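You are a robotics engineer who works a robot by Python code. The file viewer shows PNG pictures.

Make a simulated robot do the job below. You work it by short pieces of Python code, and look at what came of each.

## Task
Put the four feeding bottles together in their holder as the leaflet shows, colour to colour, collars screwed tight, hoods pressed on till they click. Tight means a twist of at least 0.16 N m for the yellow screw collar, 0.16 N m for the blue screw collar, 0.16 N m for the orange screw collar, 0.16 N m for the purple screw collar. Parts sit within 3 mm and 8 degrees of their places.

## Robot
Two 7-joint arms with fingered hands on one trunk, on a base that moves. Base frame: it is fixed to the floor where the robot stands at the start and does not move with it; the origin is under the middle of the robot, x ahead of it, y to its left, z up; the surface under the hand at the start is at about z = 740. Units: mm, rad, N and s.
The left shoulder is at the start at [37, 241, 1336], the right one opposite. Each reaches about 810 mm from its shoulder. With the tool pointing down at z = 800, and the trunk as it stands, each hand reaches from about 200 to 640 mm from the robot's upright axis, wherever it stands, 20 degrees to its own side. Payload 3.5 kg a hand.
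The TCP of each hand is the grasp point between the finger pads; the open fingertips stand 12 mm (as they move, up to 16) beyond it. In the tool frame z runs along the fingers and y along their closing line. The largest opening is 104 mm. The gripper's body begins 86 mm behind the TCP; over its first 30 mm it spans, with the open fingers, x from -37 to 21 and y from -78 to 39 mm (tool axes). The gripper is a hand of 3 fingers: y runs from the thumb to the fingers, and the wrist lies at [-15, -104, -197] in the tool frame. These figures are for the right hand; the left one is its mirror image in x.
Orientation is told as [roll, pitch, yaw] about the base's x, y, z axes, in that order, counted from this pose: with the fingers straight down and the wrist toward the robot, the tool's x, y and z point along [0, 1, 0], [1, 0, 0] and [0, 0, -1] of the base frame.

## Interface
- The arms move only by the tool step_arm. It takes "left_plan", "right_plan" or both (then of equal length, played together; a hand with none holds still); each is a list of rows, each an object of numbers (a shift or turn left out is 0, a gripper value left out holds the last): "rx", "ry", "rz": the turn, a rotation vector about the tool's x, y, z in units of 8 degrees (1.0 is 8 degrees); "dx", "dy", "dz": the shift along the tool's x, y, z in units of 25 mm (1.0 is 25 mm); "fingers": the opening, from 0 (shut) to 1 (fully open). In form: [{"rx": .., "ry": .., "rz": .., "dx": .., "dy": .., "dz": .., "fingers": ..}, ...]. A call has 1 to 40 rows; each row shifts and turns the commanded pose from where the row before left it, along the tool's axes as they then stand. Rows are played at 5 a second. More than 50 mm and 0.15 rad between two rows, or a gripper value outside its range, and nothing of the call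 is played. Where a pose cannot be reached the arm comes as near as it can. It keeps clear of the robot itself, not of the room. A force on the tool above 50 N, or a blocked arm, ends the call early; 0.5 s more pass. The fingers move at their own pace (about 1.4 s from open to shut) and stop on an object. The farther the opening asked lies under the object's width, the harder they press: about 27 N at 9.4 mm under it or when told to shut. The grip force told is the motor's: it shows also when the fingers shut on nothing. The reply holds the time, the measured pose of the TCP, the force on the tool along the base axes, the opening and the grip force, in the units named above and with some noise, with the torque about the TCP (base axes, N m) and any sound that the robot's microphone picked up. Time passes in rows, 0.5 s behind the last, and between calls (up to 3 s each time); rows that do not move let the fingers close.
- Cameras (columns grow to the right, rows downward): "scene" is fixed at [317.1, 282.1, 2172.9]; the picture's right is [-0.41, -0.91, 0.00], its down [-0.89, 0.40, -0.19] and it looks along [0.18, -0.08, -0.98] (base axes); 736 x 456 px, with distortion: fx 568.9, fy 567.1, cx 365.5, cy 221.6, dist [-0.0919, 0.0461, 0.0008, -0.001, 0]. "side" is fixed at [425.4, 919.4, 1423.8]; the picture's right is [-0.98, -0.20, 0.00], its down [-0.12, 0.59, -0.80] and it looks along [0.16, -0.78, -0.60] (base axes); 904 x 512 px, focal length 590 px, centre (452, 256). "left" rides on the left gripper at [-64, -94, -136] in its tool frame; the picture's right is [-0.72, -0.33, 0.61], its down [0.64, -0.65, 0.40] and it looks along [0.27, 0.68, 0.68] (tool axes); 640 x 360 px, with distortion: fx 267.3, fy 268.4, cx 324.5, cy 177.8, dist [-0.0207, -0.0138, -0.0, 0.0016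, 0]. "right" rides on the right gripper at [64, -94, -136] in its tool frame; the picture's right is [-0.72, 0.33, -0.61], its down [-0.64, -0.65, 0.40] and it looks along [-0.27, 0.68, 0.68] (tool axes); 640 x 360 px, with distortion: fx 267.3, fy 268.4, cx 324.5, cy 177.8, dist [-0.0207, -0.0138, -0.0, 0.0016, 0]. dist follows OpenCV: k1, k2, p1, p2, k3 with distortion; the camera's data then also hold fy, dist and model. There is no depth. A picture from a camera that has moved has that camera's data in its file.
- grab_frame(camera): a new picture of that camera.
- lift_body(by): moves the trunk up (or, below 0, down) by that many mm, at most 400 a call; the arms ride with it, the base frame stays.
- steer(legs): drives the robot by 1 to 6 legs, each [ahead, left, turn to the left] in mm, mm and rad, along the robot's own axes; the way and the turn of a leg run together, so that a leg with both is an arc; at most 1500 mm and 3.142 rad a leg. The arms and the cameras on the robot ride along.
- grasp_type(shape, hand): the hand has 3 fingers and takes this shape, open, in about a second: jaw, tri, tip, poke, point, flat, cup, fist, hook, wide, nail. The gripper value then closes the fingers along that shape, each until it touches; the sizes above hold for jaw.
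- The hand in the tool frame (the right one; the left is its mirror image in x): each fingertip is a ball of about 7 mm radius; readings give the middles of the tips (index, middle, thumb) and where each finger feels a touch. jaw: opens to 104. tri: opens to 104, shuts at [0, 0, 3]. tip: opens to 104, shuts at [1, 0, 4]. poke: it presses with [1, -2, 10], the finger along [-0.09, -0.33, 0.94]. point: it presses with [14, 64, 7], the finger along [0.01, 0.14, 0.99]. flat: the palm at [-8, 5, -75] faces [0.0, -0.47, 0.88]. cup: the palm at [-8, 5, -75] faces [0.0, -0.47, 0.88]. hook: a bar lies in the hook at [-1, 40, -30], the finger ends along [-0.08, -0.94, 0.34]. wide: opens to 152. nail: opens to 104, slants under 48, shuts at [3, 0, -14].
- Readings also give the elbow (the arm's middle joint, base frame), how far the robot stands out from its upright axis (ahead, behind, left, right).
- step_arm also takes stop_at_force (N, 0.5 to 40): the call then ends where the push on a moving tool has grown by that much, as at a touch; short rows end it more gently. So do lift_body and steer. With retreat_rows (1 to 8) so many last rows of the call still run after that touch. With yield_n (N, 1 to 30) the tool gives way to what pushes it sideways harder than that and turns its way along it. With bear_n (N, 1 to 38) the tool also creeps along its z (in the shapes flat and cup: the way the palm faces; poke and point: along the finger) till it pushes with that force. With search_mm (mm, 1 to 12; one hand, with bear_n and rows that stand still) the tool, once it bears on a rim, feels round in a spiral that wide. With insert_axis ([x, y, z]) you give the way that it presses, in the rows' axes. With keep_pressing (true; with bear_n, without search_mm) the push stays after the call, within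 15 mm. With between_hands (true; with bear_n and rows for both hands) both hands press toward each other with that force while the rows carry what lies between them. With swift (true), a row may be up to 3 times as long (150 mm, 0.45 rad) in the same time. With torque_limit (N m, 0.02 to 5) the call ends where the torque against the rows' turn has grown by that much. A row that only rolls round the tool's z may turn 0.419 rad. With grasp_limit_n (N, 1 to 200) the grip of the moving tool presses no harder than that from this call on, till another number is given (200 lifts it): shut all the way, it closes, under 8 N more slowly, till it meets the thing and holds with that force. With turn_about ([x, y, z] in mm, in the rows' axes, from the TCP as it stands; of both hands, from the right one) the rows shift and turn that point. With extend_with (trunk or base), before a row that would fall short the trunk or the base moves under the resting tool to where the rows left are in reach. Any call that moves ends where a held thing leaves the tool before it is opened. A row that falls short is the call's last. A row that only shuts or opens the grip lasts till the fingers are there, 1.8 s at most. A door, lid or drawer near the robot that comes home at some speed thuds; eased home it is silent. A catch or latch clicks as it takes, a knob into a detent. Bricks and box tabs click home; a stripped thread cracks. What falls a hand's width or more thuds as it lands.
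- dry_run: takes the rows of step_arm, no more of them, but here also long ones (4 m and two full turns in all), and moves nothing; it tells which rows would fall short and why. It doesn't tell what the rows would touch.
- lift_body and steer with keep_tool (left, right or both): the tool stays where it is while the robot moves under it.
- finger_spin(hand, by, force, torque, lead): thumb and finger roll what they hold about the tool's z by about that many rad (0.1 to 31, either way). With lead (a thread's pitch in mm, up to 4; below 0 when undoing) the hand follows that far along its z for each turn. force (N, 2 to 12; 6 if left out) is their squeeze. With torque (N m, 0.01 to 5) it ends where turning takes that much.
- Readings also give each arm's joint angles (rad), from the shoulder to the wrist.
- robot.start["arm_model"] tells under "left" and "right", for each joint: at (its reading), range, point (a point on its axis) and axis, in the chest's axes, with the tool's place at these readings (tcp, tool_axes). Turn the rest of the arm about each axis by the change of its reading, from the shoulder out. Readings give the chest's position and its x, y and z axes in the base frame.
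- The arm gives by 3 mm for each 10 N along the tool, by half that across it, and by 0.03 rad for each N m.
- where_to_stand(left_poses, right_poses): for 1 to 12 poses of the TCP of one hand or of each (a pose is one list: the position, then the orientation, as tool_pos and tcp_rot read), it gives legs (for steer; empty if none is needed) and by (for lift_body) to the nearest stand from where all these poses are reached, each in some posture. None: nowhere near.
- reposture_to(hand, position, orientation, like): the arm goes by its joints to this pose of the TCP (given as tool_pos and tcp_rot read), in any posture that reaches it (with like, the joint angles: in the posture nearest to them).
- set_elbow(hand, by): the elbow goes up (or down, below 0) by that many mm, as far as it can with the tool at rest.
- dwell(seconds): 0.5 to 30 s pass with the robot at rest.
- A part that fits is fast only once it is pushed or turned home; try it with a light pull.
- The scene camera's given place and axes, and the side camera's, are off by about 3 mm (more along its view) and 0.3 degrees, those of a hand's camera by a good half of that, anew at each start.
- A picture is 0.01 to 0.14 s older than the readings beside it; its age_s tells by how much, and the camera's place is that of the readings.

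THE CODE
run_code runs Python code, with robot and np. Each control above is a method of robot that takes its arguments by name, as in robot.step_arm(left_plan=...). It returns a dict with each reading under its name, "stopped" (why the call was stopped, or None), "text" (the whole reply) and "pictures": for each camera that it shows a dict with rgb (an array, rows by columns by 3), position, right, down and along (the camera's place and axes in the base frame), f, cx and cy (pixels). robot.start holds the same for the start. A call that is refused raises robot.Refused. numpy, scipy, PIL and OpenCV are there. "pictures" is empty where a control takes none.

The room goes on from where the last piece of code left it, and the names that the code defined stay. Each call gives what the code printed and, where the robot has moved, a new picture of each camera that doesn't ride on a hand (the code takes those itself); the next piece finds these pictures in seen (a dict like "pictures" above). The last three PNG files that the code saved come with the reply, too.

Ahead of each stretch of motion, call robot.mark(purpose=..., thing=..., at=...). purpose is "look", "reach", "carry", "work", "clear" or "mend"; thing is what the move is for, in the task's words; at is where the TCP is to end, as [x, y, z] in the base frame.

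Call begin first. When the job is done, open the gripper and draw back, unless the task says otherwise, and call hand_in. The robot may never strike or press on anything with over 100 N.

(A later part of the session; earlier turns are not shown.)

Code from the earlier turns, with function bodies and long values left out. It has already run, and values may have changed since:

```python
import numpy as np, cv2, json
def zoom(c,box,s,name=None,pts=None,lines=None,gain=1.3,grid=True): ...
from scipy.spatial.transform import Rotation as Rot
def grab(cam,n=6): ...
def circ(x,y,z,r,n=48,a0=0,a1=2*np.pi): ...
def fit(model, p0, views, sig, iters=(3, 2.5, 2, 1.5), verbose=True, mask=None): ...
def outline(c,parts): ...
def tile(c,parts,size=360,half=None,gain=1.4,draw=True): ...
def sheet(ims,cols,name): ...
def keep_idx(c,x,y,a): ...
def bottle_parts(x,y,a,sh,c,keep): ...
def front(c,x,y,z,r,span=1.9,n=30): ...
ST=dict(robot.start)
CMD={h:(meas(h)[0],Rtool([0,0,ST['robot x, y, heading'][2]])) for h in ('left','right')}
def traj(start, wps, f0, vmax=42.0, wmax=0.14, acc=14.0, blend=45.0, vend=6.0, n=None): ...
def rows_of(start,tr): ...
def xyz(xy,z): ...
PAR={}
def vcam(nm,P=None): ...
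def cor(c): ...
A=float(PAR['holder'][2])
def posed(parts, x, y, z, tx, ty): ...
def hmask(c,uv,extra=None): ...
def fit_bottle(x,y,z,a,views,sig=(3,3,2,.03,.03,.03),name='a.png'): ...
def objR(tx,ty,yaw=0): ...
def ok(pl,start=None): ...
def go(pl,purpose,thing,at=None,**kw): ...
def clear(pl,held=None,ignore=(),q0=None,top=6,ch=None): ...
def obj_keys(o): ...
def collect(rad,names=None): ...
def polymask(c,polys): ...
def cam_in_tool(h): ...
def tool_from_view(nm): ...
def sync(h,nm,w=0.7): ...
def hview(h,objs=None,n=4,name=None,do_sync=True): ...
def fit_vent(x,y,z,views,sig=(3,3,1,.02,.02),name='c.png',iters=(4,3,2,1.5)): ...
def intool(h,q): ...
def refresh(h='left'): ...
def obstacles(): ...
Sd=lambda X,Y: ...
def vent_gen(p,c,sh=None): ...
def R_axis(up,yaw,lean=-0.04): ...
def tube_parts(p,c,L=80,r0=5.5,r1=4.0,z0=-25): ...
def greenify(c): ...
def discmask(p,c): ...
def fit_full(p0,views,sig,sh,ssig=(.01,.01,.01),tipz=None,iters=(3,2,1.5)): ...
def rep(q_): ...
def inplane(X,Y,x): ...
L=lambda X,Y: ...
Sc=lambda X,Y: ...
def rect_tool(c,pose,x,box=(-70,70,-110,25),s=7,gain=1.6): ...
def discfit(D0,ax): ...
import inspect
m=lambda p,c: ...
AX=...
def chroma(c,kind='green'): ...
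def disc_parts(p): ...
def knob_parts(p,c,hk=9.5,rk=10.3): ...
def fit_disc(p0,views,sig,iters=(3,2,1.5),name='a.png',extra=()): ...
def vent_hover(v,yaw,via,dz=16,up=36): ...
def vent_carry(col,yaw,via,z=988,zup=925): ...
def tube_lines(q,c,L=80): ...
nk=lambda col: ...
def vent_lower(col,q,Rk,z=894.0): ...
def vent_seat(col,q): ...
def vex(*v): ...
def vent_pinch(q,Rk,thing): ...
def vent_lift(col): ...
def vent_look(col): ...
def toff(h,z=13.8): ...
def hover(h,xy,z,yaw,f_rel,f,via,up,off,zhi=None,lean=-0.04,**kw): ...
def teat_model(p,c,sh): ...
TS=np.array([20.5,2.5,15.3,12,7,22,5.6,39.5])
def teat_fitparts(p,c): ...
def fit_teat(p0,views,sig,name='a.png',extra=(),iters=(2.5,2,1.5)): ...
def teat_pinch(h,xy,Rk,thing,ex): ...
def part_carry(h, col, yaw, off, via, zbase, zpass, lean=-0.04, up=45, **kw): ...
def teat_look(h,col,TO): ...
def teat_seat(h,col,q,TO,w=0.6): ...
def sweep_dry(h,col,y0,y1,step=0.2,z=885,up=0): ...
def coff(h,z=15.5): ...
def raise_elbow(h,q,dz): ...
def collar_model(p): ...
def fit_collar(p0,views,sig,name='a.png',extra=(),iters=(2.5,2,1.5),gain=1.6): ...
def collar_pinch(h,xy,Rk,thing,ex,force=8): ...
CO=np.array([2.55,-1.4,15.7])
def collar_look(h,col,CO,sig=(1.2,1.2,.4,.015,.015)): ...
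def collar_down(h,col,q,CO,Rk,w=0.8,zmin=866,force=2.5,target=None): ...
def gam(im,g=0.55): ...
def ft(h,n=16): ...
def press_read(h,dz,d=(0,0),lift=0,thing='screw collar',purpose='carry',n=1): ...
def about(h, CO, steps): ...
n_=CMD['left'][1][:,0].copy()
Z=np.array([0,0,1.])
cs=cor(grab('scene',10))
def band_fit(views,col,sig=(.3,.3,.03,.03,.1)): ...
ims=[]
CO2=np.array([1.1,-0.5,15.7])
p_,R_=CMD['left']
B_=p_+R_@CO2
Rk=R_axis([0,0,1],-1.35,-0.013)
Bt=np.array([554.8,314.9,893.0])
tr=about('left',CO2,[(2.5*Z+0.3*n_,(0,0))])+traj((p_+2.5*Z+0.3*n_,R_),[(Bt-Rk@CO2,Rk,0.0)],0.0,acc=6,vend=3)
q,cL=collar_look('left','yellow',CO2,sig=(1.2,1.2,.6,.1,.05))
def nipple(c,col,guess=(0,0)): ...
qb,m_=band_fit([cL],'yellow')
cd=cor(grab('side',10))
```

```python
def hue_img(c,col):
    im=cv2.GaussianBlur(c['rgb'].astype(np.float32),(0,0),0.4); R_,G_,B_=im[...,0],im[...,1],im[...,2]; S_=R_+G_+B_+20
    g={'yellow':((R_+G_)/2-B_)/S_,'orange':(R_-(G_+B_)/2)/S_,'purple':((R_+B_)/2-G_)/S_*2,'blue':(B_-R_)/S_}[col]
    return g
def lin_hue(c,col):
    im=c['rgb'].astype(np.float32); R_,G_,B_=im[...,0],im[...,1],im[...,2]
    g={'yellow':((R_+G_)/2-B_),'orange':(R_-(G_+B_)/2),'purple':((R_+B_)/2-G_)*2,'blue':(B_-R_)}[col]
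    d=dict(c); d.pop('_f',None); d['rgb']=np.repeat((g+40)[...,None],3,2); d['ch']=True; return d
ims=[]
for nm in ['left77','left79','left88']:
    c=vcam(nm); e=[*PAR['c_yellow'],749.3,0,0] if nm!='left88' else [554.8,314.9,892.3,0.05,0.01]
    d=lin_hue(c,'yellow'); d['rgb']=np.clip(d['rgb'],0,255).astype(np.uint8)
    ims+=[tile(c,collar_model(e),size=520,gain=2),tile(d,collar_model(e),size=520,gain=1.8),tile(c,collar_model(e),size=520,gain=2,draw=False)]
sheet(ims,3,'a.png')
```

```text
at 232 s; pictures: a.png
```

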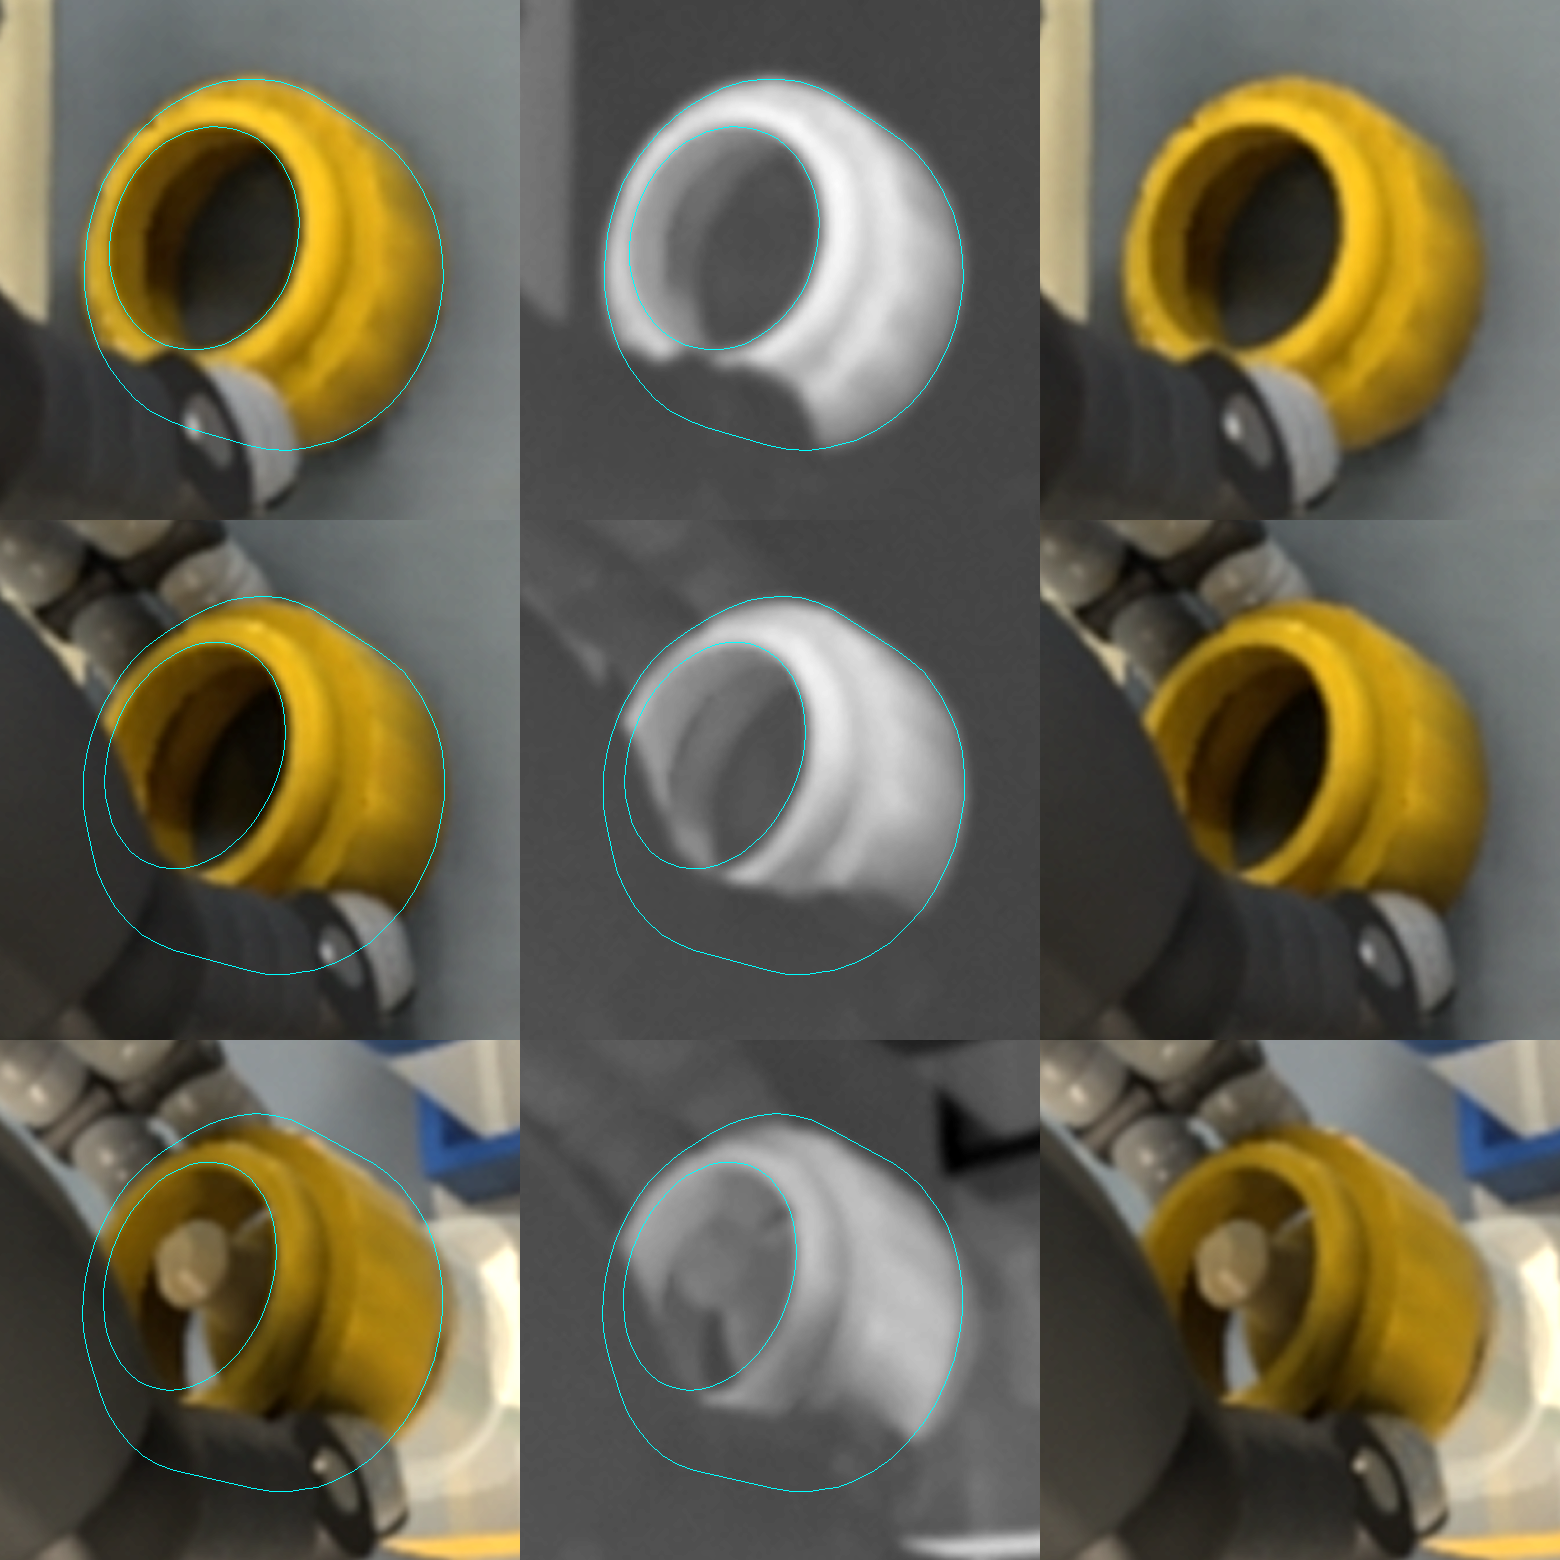

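```python
def cmask(c,uv):
    ok_=hmask(c,uv) if c.get('name') in('left','right') or 'mask' in c else np.ones(len(uv),bool)
    if 'occ' in c:
        h,w=c['occ'].shape; ok_&=c['occ'][np.clip(uv[:,1].round().astype(int),0,h-1),np.clip(uv[:,0].round().astype(int),0,w-1)]==0
    return ok_
def fixed_occ(c):
    im=c['rgb'].astype(float); R_,G_,B_=im[...,0],im[...,1],im[...,2]
    m=((G_-R_>14)&(G_>B_-6))|((im.max(2)<70)&(im.max(2)-im.min(2)<22))
    return cv2.dilate(m.astype(np.uint8),np.ones((5,5),np.uint8))
def fit_col(p0,views,col,sig,name='a.png',iters=(4,3,2,1.5,1.5),extra=(),size=520,model=None):
    model=model or collar_model; V_=[]
    for c in views:
        if 'mask' not in c: c['occ']=fixed_occ(c)
        V_.append(lin_hue(c,col))
        if 'mask' in c and model is collar_model: V_.append(c)
    q=fit(lambda p,c:model(p)[:1] if c.get('ch') else model(p)[1:],p0,V_,sig,iters=iters,mask=cmask,verbose=False)
    if name: sheet([t for c in views for t in (tile(c,model(q)+list(extra),size=size,gain=2 if 'mask' in c else 1.3),tile(c,model(q)+list(extra),size=size,gain=2 if 'mask' in c else 1.3,draw=False))],2,name)
    return q
ims=[]
for nm in ['left79','left80','left82','left83','left84','left85','left87','left88']:
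    c=vcam(nm); p_,R_=tool_from_view(nm); e=p_+R_@CO
    qq=fit_col([*e,0.02*(nm>'left80'),0],[c],'yellow',(2,2,.4,.08,.03),name=None)
    print(nm,(qq[:2]-AX['yellow']).round(2),qq[2].round(2),qq[3:].round(3),'in tool',(R_.T@(qq[:3]-p_)).round(2),(R_.T@objR(qq[3],qq[4])[:,2]).round(3))
    ims.append(tile(c,collar_model(qq),size=400,gain=2))
sheet(ims,4,'b.png')
q=fit_col(qq,[cL,cd],'yellow',(2,2,.4,.08,.03)); print(q.round(3)); intool('left',q)
```

```text
left79 [ 211.31 -266.01] 749.87 [-0.025  0.013] in tool [ 2.9  -1.53 15.66] [-0.018 -0.005 -1.   ]
left80 [-0.35 -0.05] 897.7 [-0.036  0.006] in tool [ 3.16 -1.37 15.73] [-0.034 -0.006 -0.999]
left82 [ 1.55 -0.36] 886.92 [0.006 0.029] in tool [ 3.34 -1.06 15.79] [ 0.008 -0.013 -1.   ]
left83 [ 0.16 -0.79] 886.46 [0.008 0.013] in tool [ 3.57 -0.85 15.72] [ 0.006  0.003 -1.   ]
left84 [-0.06 -0.6 ] 885.62 [0.029 0.009] in tool [ 3.34 -0.71 15.72] [ 0.027  0.012 -1.   ]
left85 [ 0.22 -0.15] 885.96 [0.045 0.015] in tool [ 3.26 -0.57 15.73] [ 0.043  0.009 -0.999]
left87 [-1.64  0.23] 884.83 [0.061 0.023] in tool [ 1.82 -0.35 15.88] [ 0.109  0.003 -0.994]
left88 [1.58 1.2 ] 892.1 [ 0.004 -0.009] in tool [ 3.37 -1.   15.66] [ 0.007  0.024 -1.   ]
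[556.677 315.834 891.709   0.008  -0.008]
in tool [ 3.41 -0.91 16.29] [ 0.01   0.024 -1.   ]
at 232 s; pictures: b.png, a.png
```

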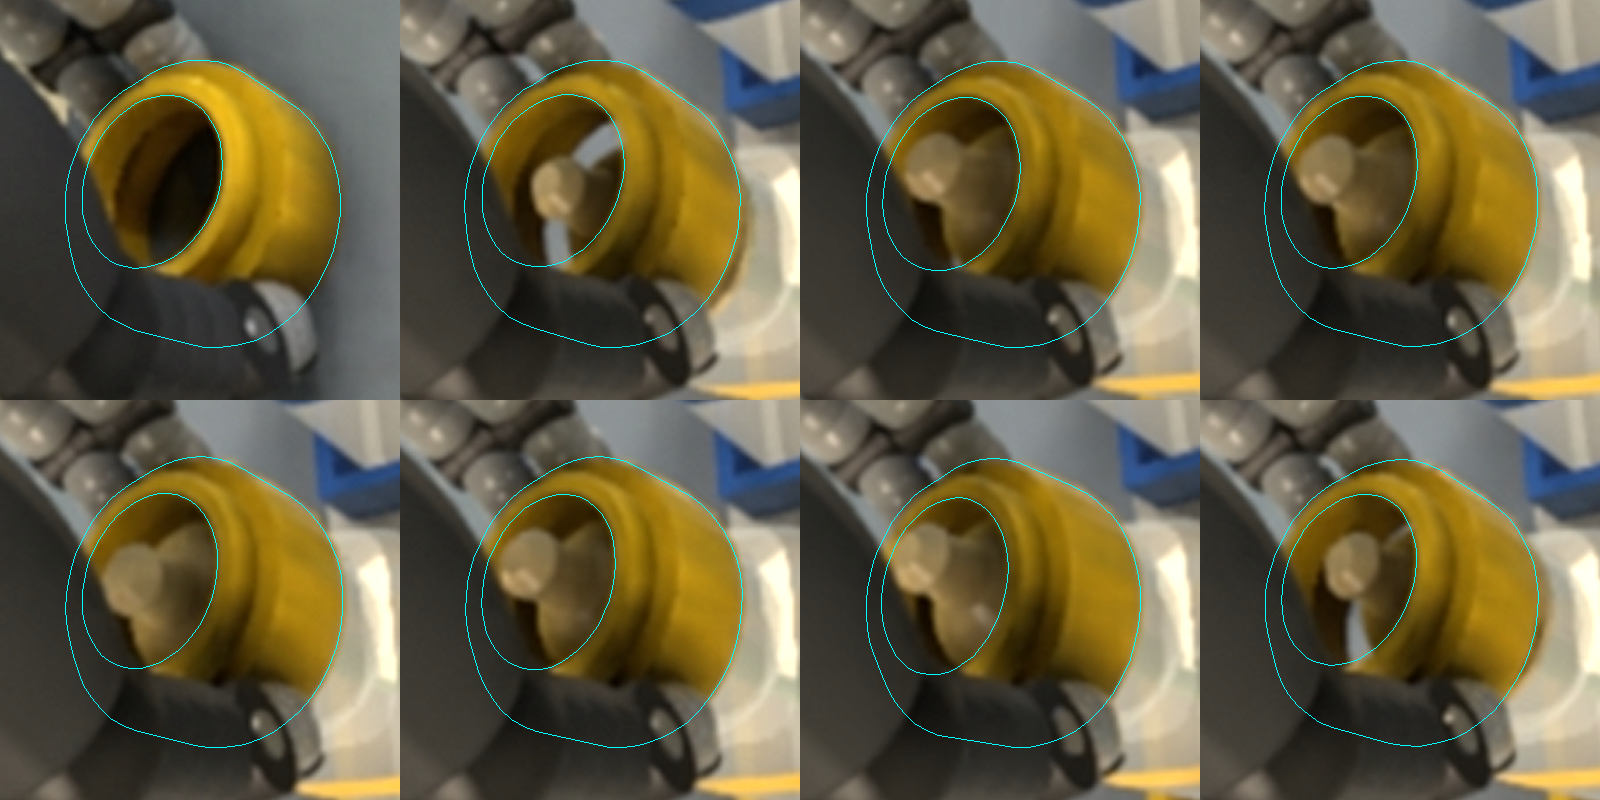

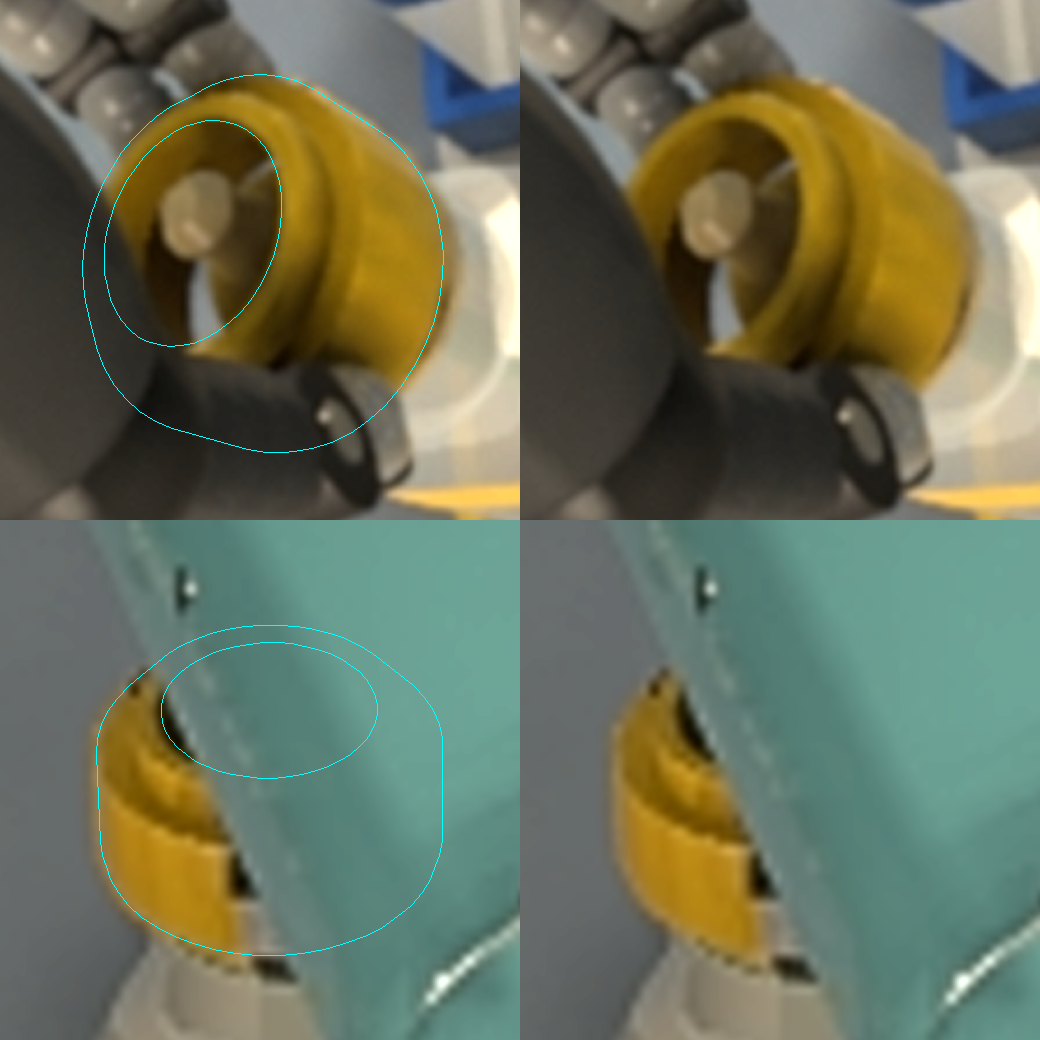

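```python
ZFL=887.0
def pose_for(B,tilt,yaw,CO,lean):
    Rk=R_axis([tilt[0],tilt[1],np.sqrt(1-tilt[0]**2-tilt[1]**2)],yaw,lean); return np.array(B,float)-Rk@CO,Rk
def hook_path(Cc,ax,n,phi=0.16):
    hd=21*np.sin(phi); Cc=np.array(Cc); ax=np.array(ax)
    K_=[(Cc+2.5*n,hd+1.5,phi),(Cc+2.5*n,hd-1.1,phi),(Cc+1.1*n,1.0,phi),(Cc+0.1*n,0,phi),(Cc-0.7*n,-1.5,phi),(Cc-0.9*n,-hd,phi),(Cc-0.9*n,-6,phi*0.9),((Cc+ax)/2-0.3*n,-8.3,phi*0.45),(ax,-10.5,phi*0.12),(ax,-12.5,0)]
    return [(xyz(b,ZFL+z),n*t) for b,z,t in K_]
CO=np.array([3.35,-0.8,15.8]); yawc=-1.4; leanc=-0.02
nlow=np.array([np.cos(yawc),np.sin(yawc)]); Cc=AX['yellow']+[-0.9,-0.5]
HP=hook_path(Cc,AX['yellow'],nlow)
p1,R1_=pose_for(*HP[0],yawc,CO,leanc)
p_,R_=CMD['left']
tr=traj(CMD['left'],[((p_+p1)/2+[0,0,1.5],Rot.from_matrix(R_).__class__.from_rotvec(0.5*Rot.from_matrix(R1_@R_.T).as_rotvec()).as_matrix()@R_,0.0),(p1+[0,0,0.7],R1_,0.0)],0.0,n=4,blend=1)
full=tr+[(*pose_for(*k,yawc,CO,leanc),0.0) for k in HP[1:]]
print(ok({'left':full})); clear({'left':full},ignore=['A_yellow'],top=3)
r=go({'left':tr},'mend','yellow screw collar')
def collar_look(h,col,CO,tilt=(0,0),sig=(1.5,1.5,.4,.03,.03),guess=(0,0)):
    c,nm=hview(h,n=8,objs=vex())
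    p_,R_=CMD[h]; e=p_+R_@CO
    q=fit_col([*e,*tilt],[c],col,sig,extra=teat_model([*AX[col],884.5,0,0],c,TS)[3:],size=600); print('cmd',(e[:2]-AX[col]).round(2),e[2].round(2),'seen',(q[:2]-AX[col]).round(2),q[2].round(2),q[3:].round(3),'nipple',nipple(c,col,guess).round(2)); intool(h,q); return q,c
q,cL=collar_look('left','yellow',CO,tilt=HP[0][1],guess=(-.9,-.5)); print('wanted',(HP[0][0][:2]-AX['yellow']).round(2),HP[0][0][2]+0.7,HP[0][1])
```

```text
True
left rows 13 ikerr 0.2 end q [ 1.73  1.58 -1.63  2.42  1.76 -0.88 -0.45] elbow [ 388.  651. 1109.] min elbow z 1109
    [('fing', 'A_blue', 27, 4), ('tip', 'A_blue', 37, 9), ('palm', 'A_blue', 62, 9)]
t=232.9 stopped=None
 left: pos [551.1, 308.2, 908.8] rot [0.001, 0.136, -1.403] F [0.1, 0.0, -0.5] T [0.03, -0.01, -0.03] gap 41.6 grip 8.0 tips [[-6.0, 28.7, 4.2], [10.4, 29.5, 3.5], [-0.1, -30.3, 3.1]] q [1.799, 1.44, -1.566, 2.431, 1.693, -1.086, -0.218] elbow [429.5, 640.0, 1113.2]
  > left_touch: [[-3.6, 23.4, 3.9], [10.2, 24.0, 3.9], [1.3, -25.5, 3.2]]
  > left joints allow a turn about the tool's z of: [3.491, -0.175]
  left meas-cmd [-0.6 -0.1  0.7] [-0.0045 -0.0018 -0.0031]
left89 581 mad 0.21 [ 0.54 -0.64 -0.51] [ 1.6 -0.1  0.3]
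view-cmd [ 0.36  0.2  -0.4 ] [-0.0024 -0.0026 -0.0026]
cmd [-0.36 -2.92] 892.48 seen [-0.16 -2.34] 892.65 [ 0.018 -0.16 ] nipple [-0.31 -0.04]
in tool [ 3.65 -1.35 15.7 ] [-0.007  0.023 -1.   ]
wanted [-0.48 -2.96] 892.5456823388992 [ 0.02719474 -0.15767196]
at 233 s; pictures: scene, side, a.png
```

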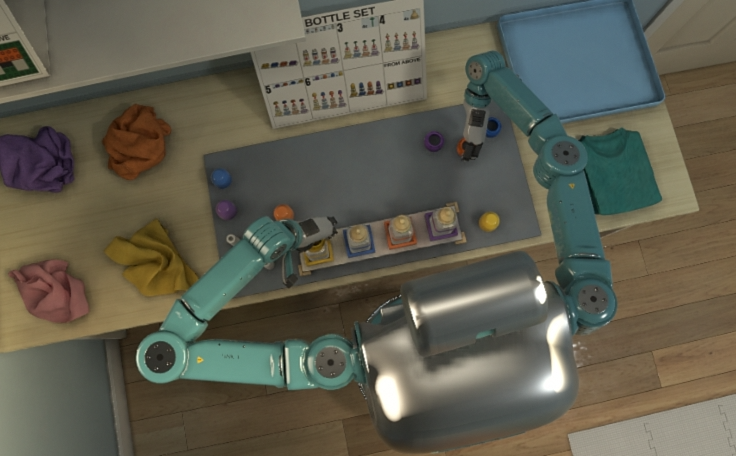

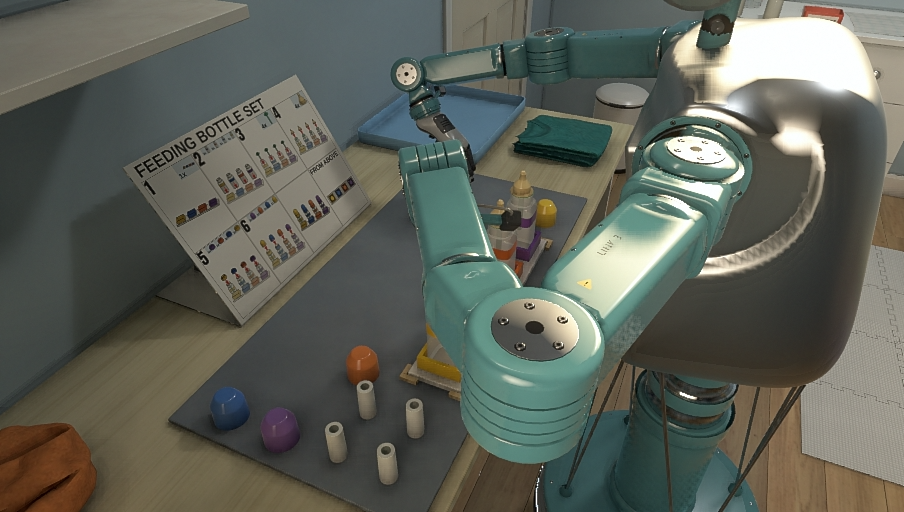

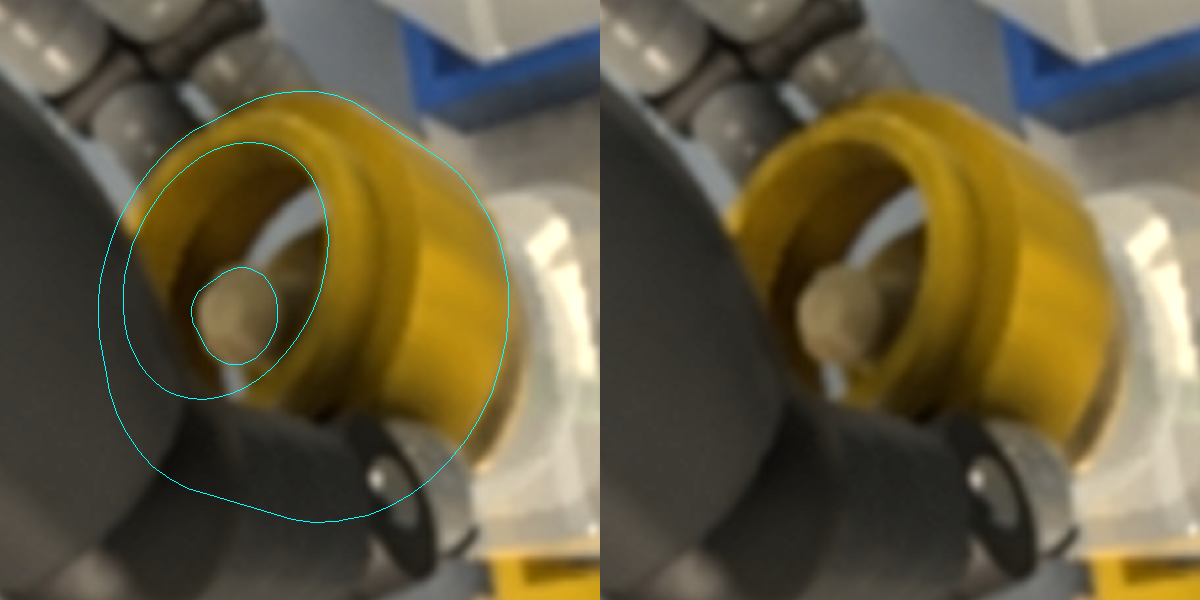

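```python
CO=np.array([3.5,-1.1,15.7])
def hook_in(h,col,Cc,n,yaw,CO,lean,phi=0.16,force=4,zmin=868,purpose='carry'):
    HP=hook_path(Cc,AX[col],n,phi)
    K_=[]
    for a,b in zip(HP[:-1],HP[1:]):
        K_.append(b)
    K_=[((HP[0][0]+HP[1][0])/2,HP[0][1])]+K_[:1]+[((HP[1][0]+HP[2][0])/2,HP[1][1])]+K_[1:]
    K_+=[(xyz(AX[col],z),np.zeros(2)) for z in np.arange(ZFL-14.5,zmin-0.1,-2.)]
    tr=[(*pose_for(b,t,yaw,CO,lean),0.0) for b,t in K_]
    print([round(k[0][2],1) for k in K_])
    return go({h:tr},purpose,'%s screw collar'%col,stop_at_force=force)
r=hook_in('left','yellow',AX['yellow']+[-0.6,-0.3],nlow,yawc,CO,leanc,purpose='mend')
up=-CMD['left'][1][:,2]; q,cL=collar_look('left','yellow',CO,tilt=up[:2]+0.02*nlow,guess=(-.5,-.3))
```

```text
[np.float64(890.5), np.float64(889.2), np.float64(888.6), np.float64(888.0), np.float64(887.0), np.float64(885.5), np.float64(883.7), np.float64(881.0), np.float64(878.7), np.float64(876.5), np.float64(874.5), np.float64(872.5), np.float64(870.5), np.float64(868.5)]
t=235.3 stopped=stopped in row 10 (left hand): the force on the tool changed by as much as was asked; the commanded pose now lies on the row's line, as far along as the tool got
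 left: pos [552.4, 311.0, 899.0] rot [0.005, 0.124, -1.392] F [-0.7, -0.7, -0.1] T [-0.02, -0.04, 0.03] gap 41.8 grip 7.7 tips [[-6.5, 26.5, 4.3], [10.7, 28.0, 4.0], [-1.2, -30.2, 2.9]] q [1.765, 1.459, -1.573, 2.431, 1.665, -1.051, -0.234] elbow [423.3, 637.7, 1112.0]
  > left_touch: [[-4.0, 23.0, 4.7], [10.0, 22.9, 3.2], [0.2, -25.3, 3.7]]
  > left joints allow a turn about the tool's z of: [3.491, -0.175]
  > stopped in row 10 (left hand): the force on the tool changed by as much as was asked; the commanded pose now lies on the row's line, as far along as the tool got
  left meas-cmd [ 0.7 -2.5 14.8] [0.1427 0.0201 0.0077]
  CMD reset
left90 580 mad 0.26 [ 0.55 -0.03  0.97] [0.2 0.3 1.1]
view-cmd [-0.19  0.44 -0.06] [ 0.0022  0.0012 -0.0017]
cmd [0.26 0.13] 883.54 seen [0.45 0.21] 883.66 [ 0.025 -0.169] nipple [ 0.65 -0.62]
in tool [ 3.7  -1.17 15.58] [-0.001  0.045 -0.999]
at 235 s; pictures: scene, side, a.png
```

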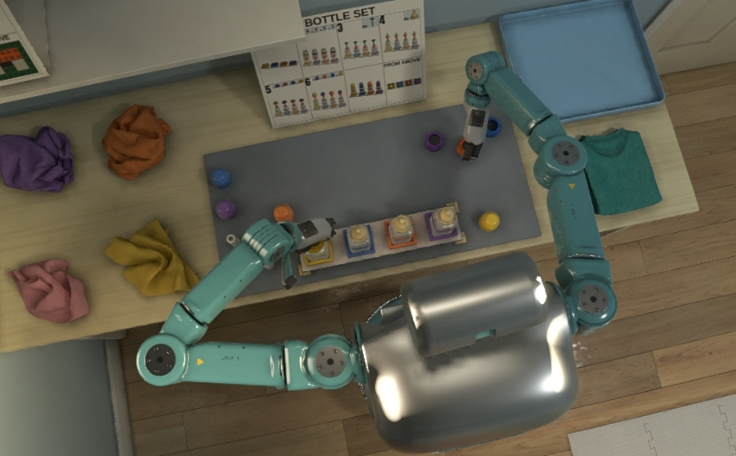

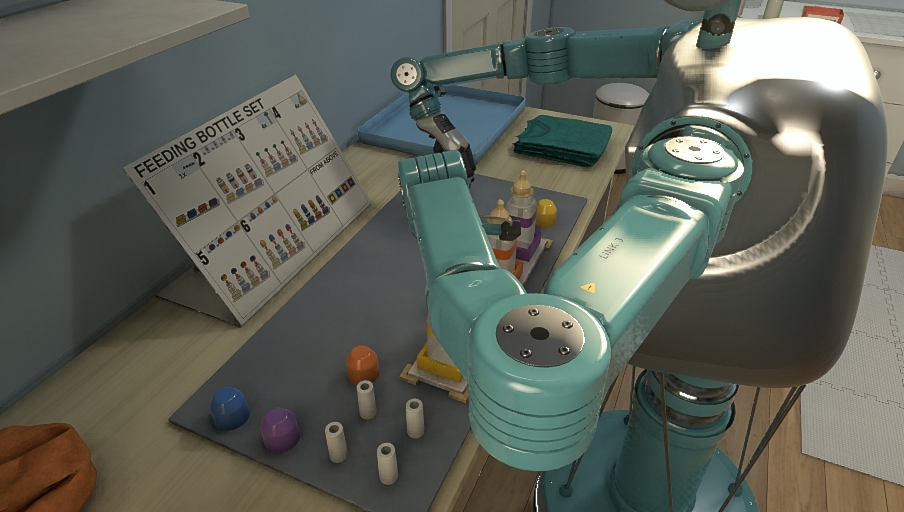

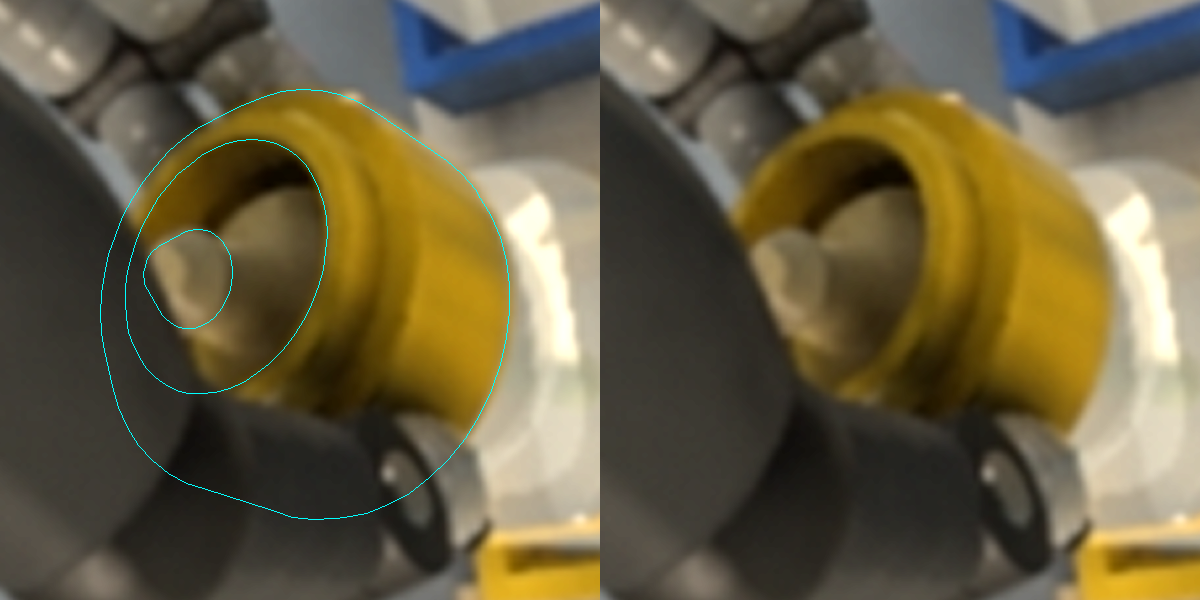

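```python
def ft(h,n=6):
    F=[];T=[]
    for i in range(n):
        r=robot.dwell(seconds=0.5); F.append(r[h+'_mean force']); T.append(r[h+'_wrist_torque'])
    ST.update({k:v for k,v in r.items() if k!='pictures'})
    F=np.array(F);T=np.array(T); print('F',F.mean(0).round(2),F[:,2].round(1),'T',T.mean(0).round(3),'sd',T.std(0).round(3),'t',r['clock'])
    return F.mean(0),T.mean(0)
F0,T0=ft('left',5)
p_,R_=CMD['left']
r=go({'left':[(p_+[0,0,-1.2],R_,0.0),(p_+[0,0,-2.6],R_,0.0),(p_+[0,0,-2.6],R_,0.0)]},'mend','yellow screw collar',gain=0.0)
F1,T1=ft('left',6)
def where(F,T,h,CO):
    p_,R_=CMD[h]; c_=R_@CO; T=T*1000
    rr=np.array([-(T[1]-c_[2]*F[0]),T[0]+c_[2]*F[1]])/F[2]; return rr-c_[:2]
print('contact from the collar centre',where(F1-F0,T1-T0,'left',CO).round(1),'no baseline',where(F1,T1,'left',CO).round(1))
cL,nm=hview('left',n=8,objs=vex(),do_sync=False); p_,R_=tool_from_view(nm); e=p_+R_@CO
q=fit_col([*e,0.02,-0.16],[cL],'yellow',(1.5,1.5,.4,.04,.03),size=600); print((q[:2]-AX['yellow']).round(2),q[2:].round(3),nipple(cL,'yellow').round(2))
```

```text
F [-0.03 -0.05 -0.12] [-0.1 -0.3 -0.2  0.  -0.1] T [-0.016  0.006 -0.018] sd [0.012 0.024 0.007] t 237.9
t=238.6 stopped=None
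 left: pos [552.2, 311.6, 896.8] rot [0.005, 0.124, -1.392] F [0.2, 0.2, 1.8] T [-0.03, 0.0, -0.03] gap 42.7 grip 8.2 tips [[-6.5, 26.5, 4.3], [10.7, 28.0, 4.0], [-0.6, -30.9, 2.6]] q [1.758, 1.461, -1.576, 2.431, 1.66, -1.045, -0.234] elbow [423.3, 637.7, 1112.0]
  > left_touch: [[-3.1, 22.8, 3.8], [9.6, 22.8, 2.5], [1.0, -24.2, 2.5]]
  > left joints allow a turn about the tool's z of: [3.491, -0.175]
  left meas-cmd [-0.1  0.3  0.4] [-0.0015 -0.0008  0.0012]
F [-0.03  0.11  0.93] [1.3 1.  0.8 1.  0.7 0.7] T [-0.013  0.015 -0.   ] sd [0.016 0.021 0.019] t 241.7
contact from the collar centre [-11.7  -3.4] no baseline [-18.7 -19.8]
left91 577 mad 0.21 [ 0.05  0.17 -0.  ] [-1.2 -0.3  0.3]
[ 1.08 -0.13] [880.869   0.029  -0.173] [ 1.08 -1.18]
at 242 s; pictures: scene, side, a.png
```

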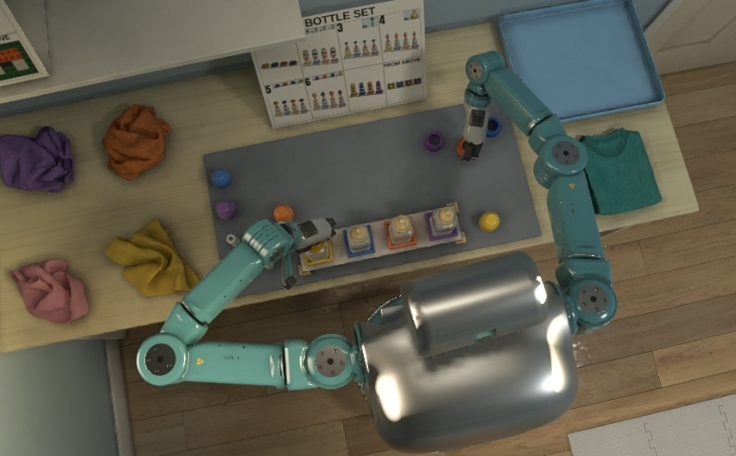

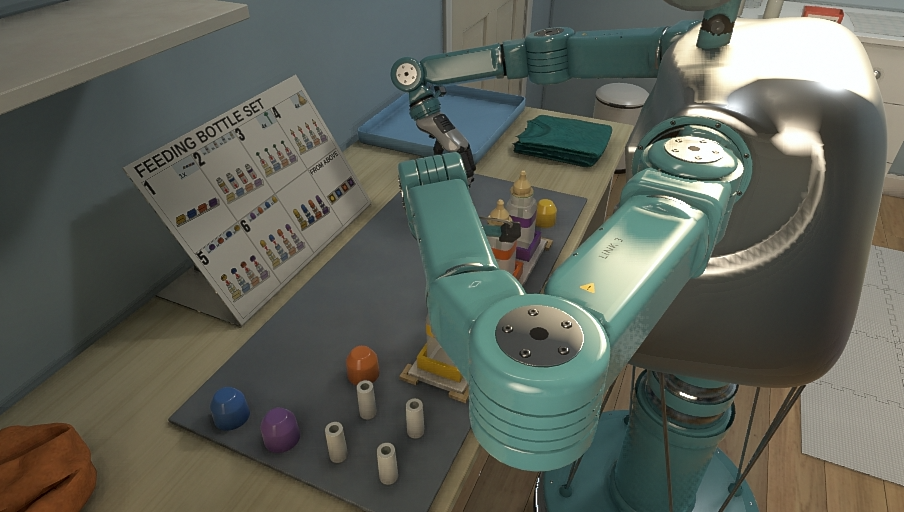

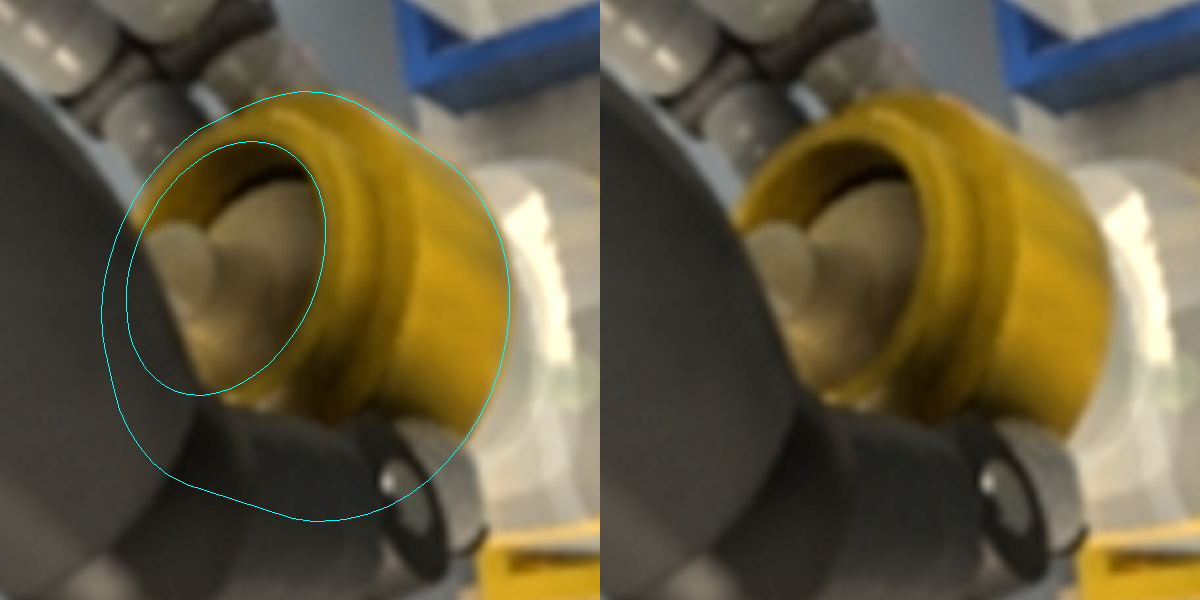

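```python
p_,R_=tool_from_view(nm); CMD['left']=(p_+[0,0,-0.3],R_)
CO=np.array([3.7,-1.15,15.6]); leanc=-0.035
ax=AX['yellow']
K_=[((0.8,0.3),881.6,0.165),((0.4,0.9),881.6,0.165),((0.3,1.0),880.6,0.15),((0.3,0.9),879.4,0.115),((0.2,0.6),878.4,0.07),((0.1,0.3),877.6,0.03),((0,0),877.0,0.0)]+[((0,0),z,0) for z in (875.5,874,872.5,871,869.5,868)]
tr=[(*pose_for(xyz(ax+np.array(b),z),nlow*t,yawc,CO,leanc),0.0) for b,z,t in K_]
print(rows_of(CMD['left'],tr)[0])
r=go({'left':tr},'mend','yellow screw collar',stop_at_force=4)
up=-CMD['left'][1][:,2]; q,cL=collar_look('left','yellow',CO,tilt=up[:2]+0.035*nlow)
```

```text
{'dx': 0.021881491229474633, 'dy': -0.01038259211164878, 'dz': -0.042832442746384446, 'rx': 0.044059680034424, 'ry': -0.033799699234467497, 'rz': 0.04367253394963966, 'fingers': 0.0}
t=244.5 stopped=stopped in row 12 (left hand): the force on the tool changed by as much as was asked; the commanded pose now lies on the row's line, as far along as the tool got
 left: pos [551.5, 312.5, 892.0] rot [-0.001, -0.037, -1.403] F [-0.8, -0.3, 1.4] T [-0.05, -0.03, 0.01] gap 42.6 grip 7.7 tips [[-6.5, 26.5, 4.3], [10.7, 28.0, 4.0], [-0.6, -30.9, 2.6]] q [1.693, 1.588, -1.6, 2.421, 1.77, -0.859, -0.464] elbow [385.4, 653.3, 1109.0]
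  > left_touch: [[-3.8, 22.2, 3.9], [10.3, 22.8, 3.1], [1.6, -24.7, 3.1]]
  > left joints allow a turn about the tool's z of: [3.491, -0.175]
  > stopped in row 12 (left hand): the force on the tool changed by as much as was asked; the commanded pose now lies on the row's line, as far along as the tool got
  left meas-cmd [ 0.1 -1.1  8.4] [-0.0021  0.0006 -0.003 ]
  CMD reset
left92 576 mad 0.2 [ 0.53 -0.1  -0.42] [-0.2 -0.6 -0.7]
view-cmd [ 0.27  0.63 -0.79] [-0.     -0.0014 -0.0004]
Traceback (most recent call last):
  File "code134", line 20, in collar_look
    q=fit_col([*e,*tilt],[c],col,sig,extra=teat_model([*AX[col],884.5,0,0],c,TS)[3:],size=600); print('cmd',(e[:2]-AX[col]).round(2),e[2].round(2),'seen',(q[:2]-AX[col]).round(2),q[2].round(2),q[3:].round(3),'nipple',nipple(c,col,guess).round(2)); intool(h,q); return q,c
                                                                                                                                                                                                                         ~~~~~~^^^^^^^^^^^^^
  File "code131", line 8, in nipple
    return fit(lambda p,c:[('hull',np.vstack([circ(p[0],p[1],884.5+34.5,5.6),circ(p[0],p[1],884.5+39.5,3.1)]))],AX[col]+guess,[c],(3,3),iters=(2,1.5,1.2),mask=hmask,verbose=False)-AX[col]
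           ~~~^^^^^^^^^^^^^^^^^^^^^^^^^^^^^^^^^^^^^^^^^^^^^^^^^^^^^^^^^^^^^^^^^^^^^^^^^^^^^^^^^^^^^^^^^^^^^^^^^^^^^^^^^^^^^^^^^^^^^^^^^^^^^^^^^^^^^^^^^^^^^^^^^^^^^^^^^^^^^^^^^^^^^
  File "code7", line 66, in fit
    s=least_squares(r,p,x_scale=np.minimum(sig,1.0)); p=s.x
  File "code7", line 64, in r
    out=np.concatenate(out); out=np.sign(out)*np.sqrt(np.log1p(out**2))
ValueError: need at least one array to concatenate
at 244 s; pictures: scene, side, a.png
```

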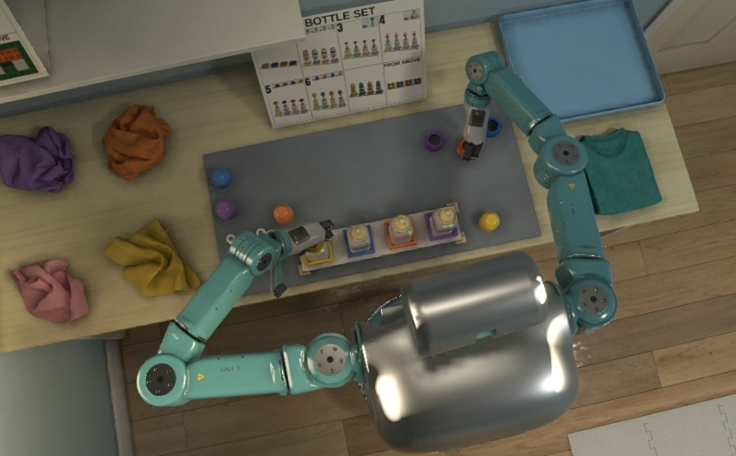

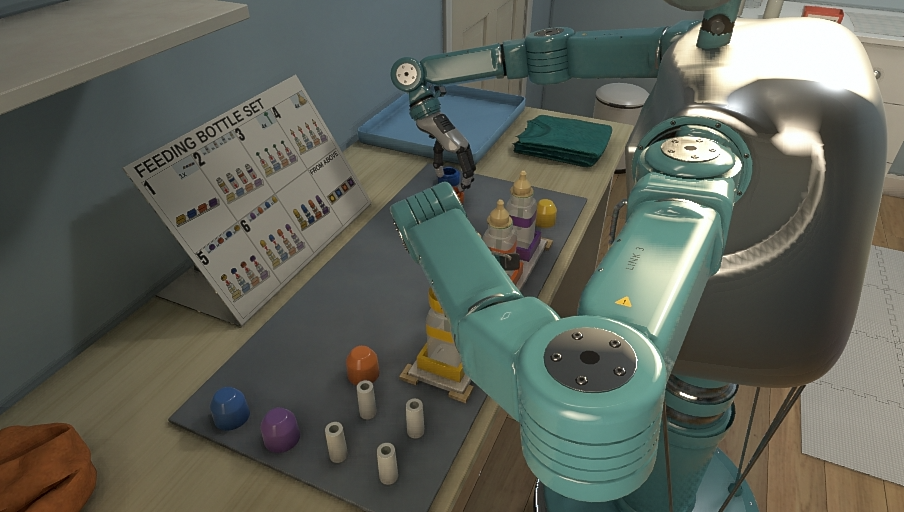

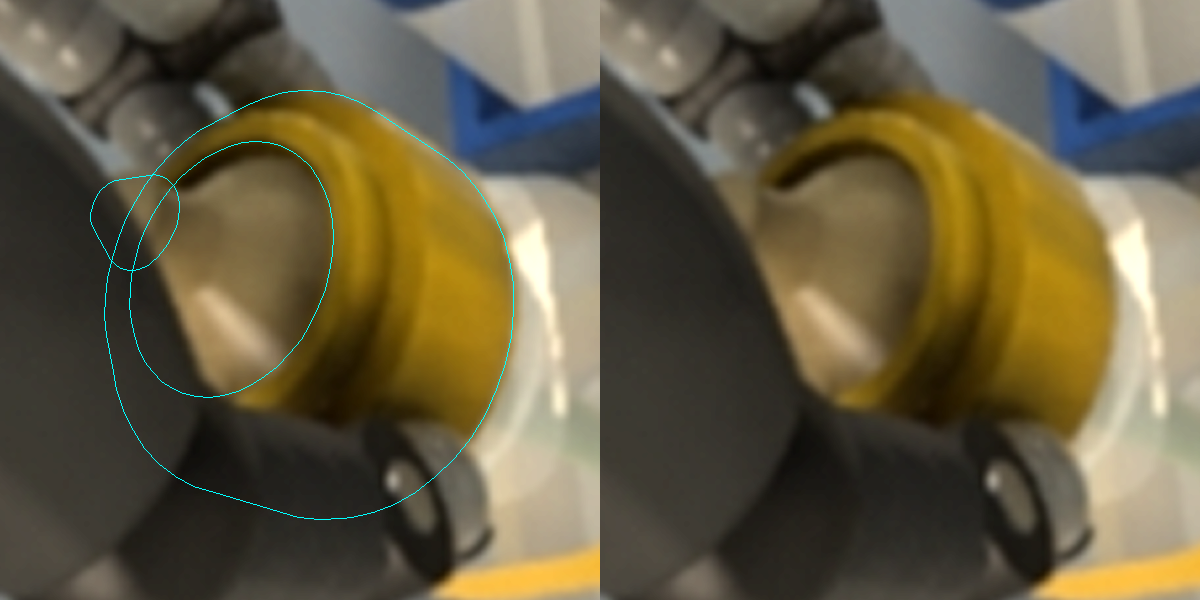

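```python
def nipple(c,col,guess=(0,0)):
    try: return fit(lambda p,c:[('hull',np.vstack([circ(p[0],p[1],884.5+34.5,5.6),circ(p[0],p[1],884.5+39.5,3.1)]))],AX[col]+guess,[c],(3,3),iters=(2,1.5,1.2),mask=hmask,verbose=False)-AX[col]
    except ValueError: return np.array([np.nan,np.nan])
q,cL=collar_look('left','yellow',CO)
qb,m_=band_fit([cL],'yellow'); print('top',(qb[:2]+qb[2:4]*123-AX['yellow']).round(2),'twist',round(qb[4]-A,3))
def yaw_of(h): R_=CMD[h][1]; return np.arctan2(R_[1,1],R_[0,1])
def turn_rows(h,centre,ang,f,step=0.145,dz=0.,ramp=(0.4,0.8),tail=(0.8,0.4),start=None):
    p_,R_=start or CMD[h]; c_=xyz(centre,p_[2]); n=max(0,int(np.ceil(abs(ang)/step-sum(ramp)-sum(tail)))); w=np.r_[ramp,np.ones(n),tail]; a=np.cumsum(w)/w.sum()
    out=[]
    for s in a:
        D=Rot.from_rotvec([0,0,ang*s]).as_matrix(); out.append((c_+D@(p_-c_)+[0,0,dz*s],D@R_,f))
    return out
tr=turn_rows('left',AX['yellow'],-3.15,0.0)
print(len(tr),ok({'left':tr})); clear({'left':tr},ignore=['A_yellow'],top=4)
```

```text
left93 583 mad 0.21 [ 0.5  -0.08 -0.43] [-0.2 -0.6 -0.6]
view-cmd [ 0.1   0.19 -0.23] [ 0.     -0.0004 -0.0002]
cmd [ 0.33 -0.57] 875.66 seen [ 1.47 -1.1 ] 875.72 [-0.01   0.014] nipple [nan nan]
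in tool [ 4.73 -0.44 15.57] [-0.008  0.022 -1.   ]
top [ 0.9  -0.69] twist 0.006
24 True
left rows 24 ikerr 0.3 end q [ 1.94  0.7  -1.85  2.23  1.78 -2.01 -2.79] elbow [ 576.  477. 1143.] min elbow z 1100
    [('fing', 'A_blue', 32, 0), ('tip', 'A_blue', 37, 1), ('thumb', 'A_blue', 42, 23), ('palm', 'A_blue', 62, 23)]
at 244 s; pictures: scene, side, a.png
```

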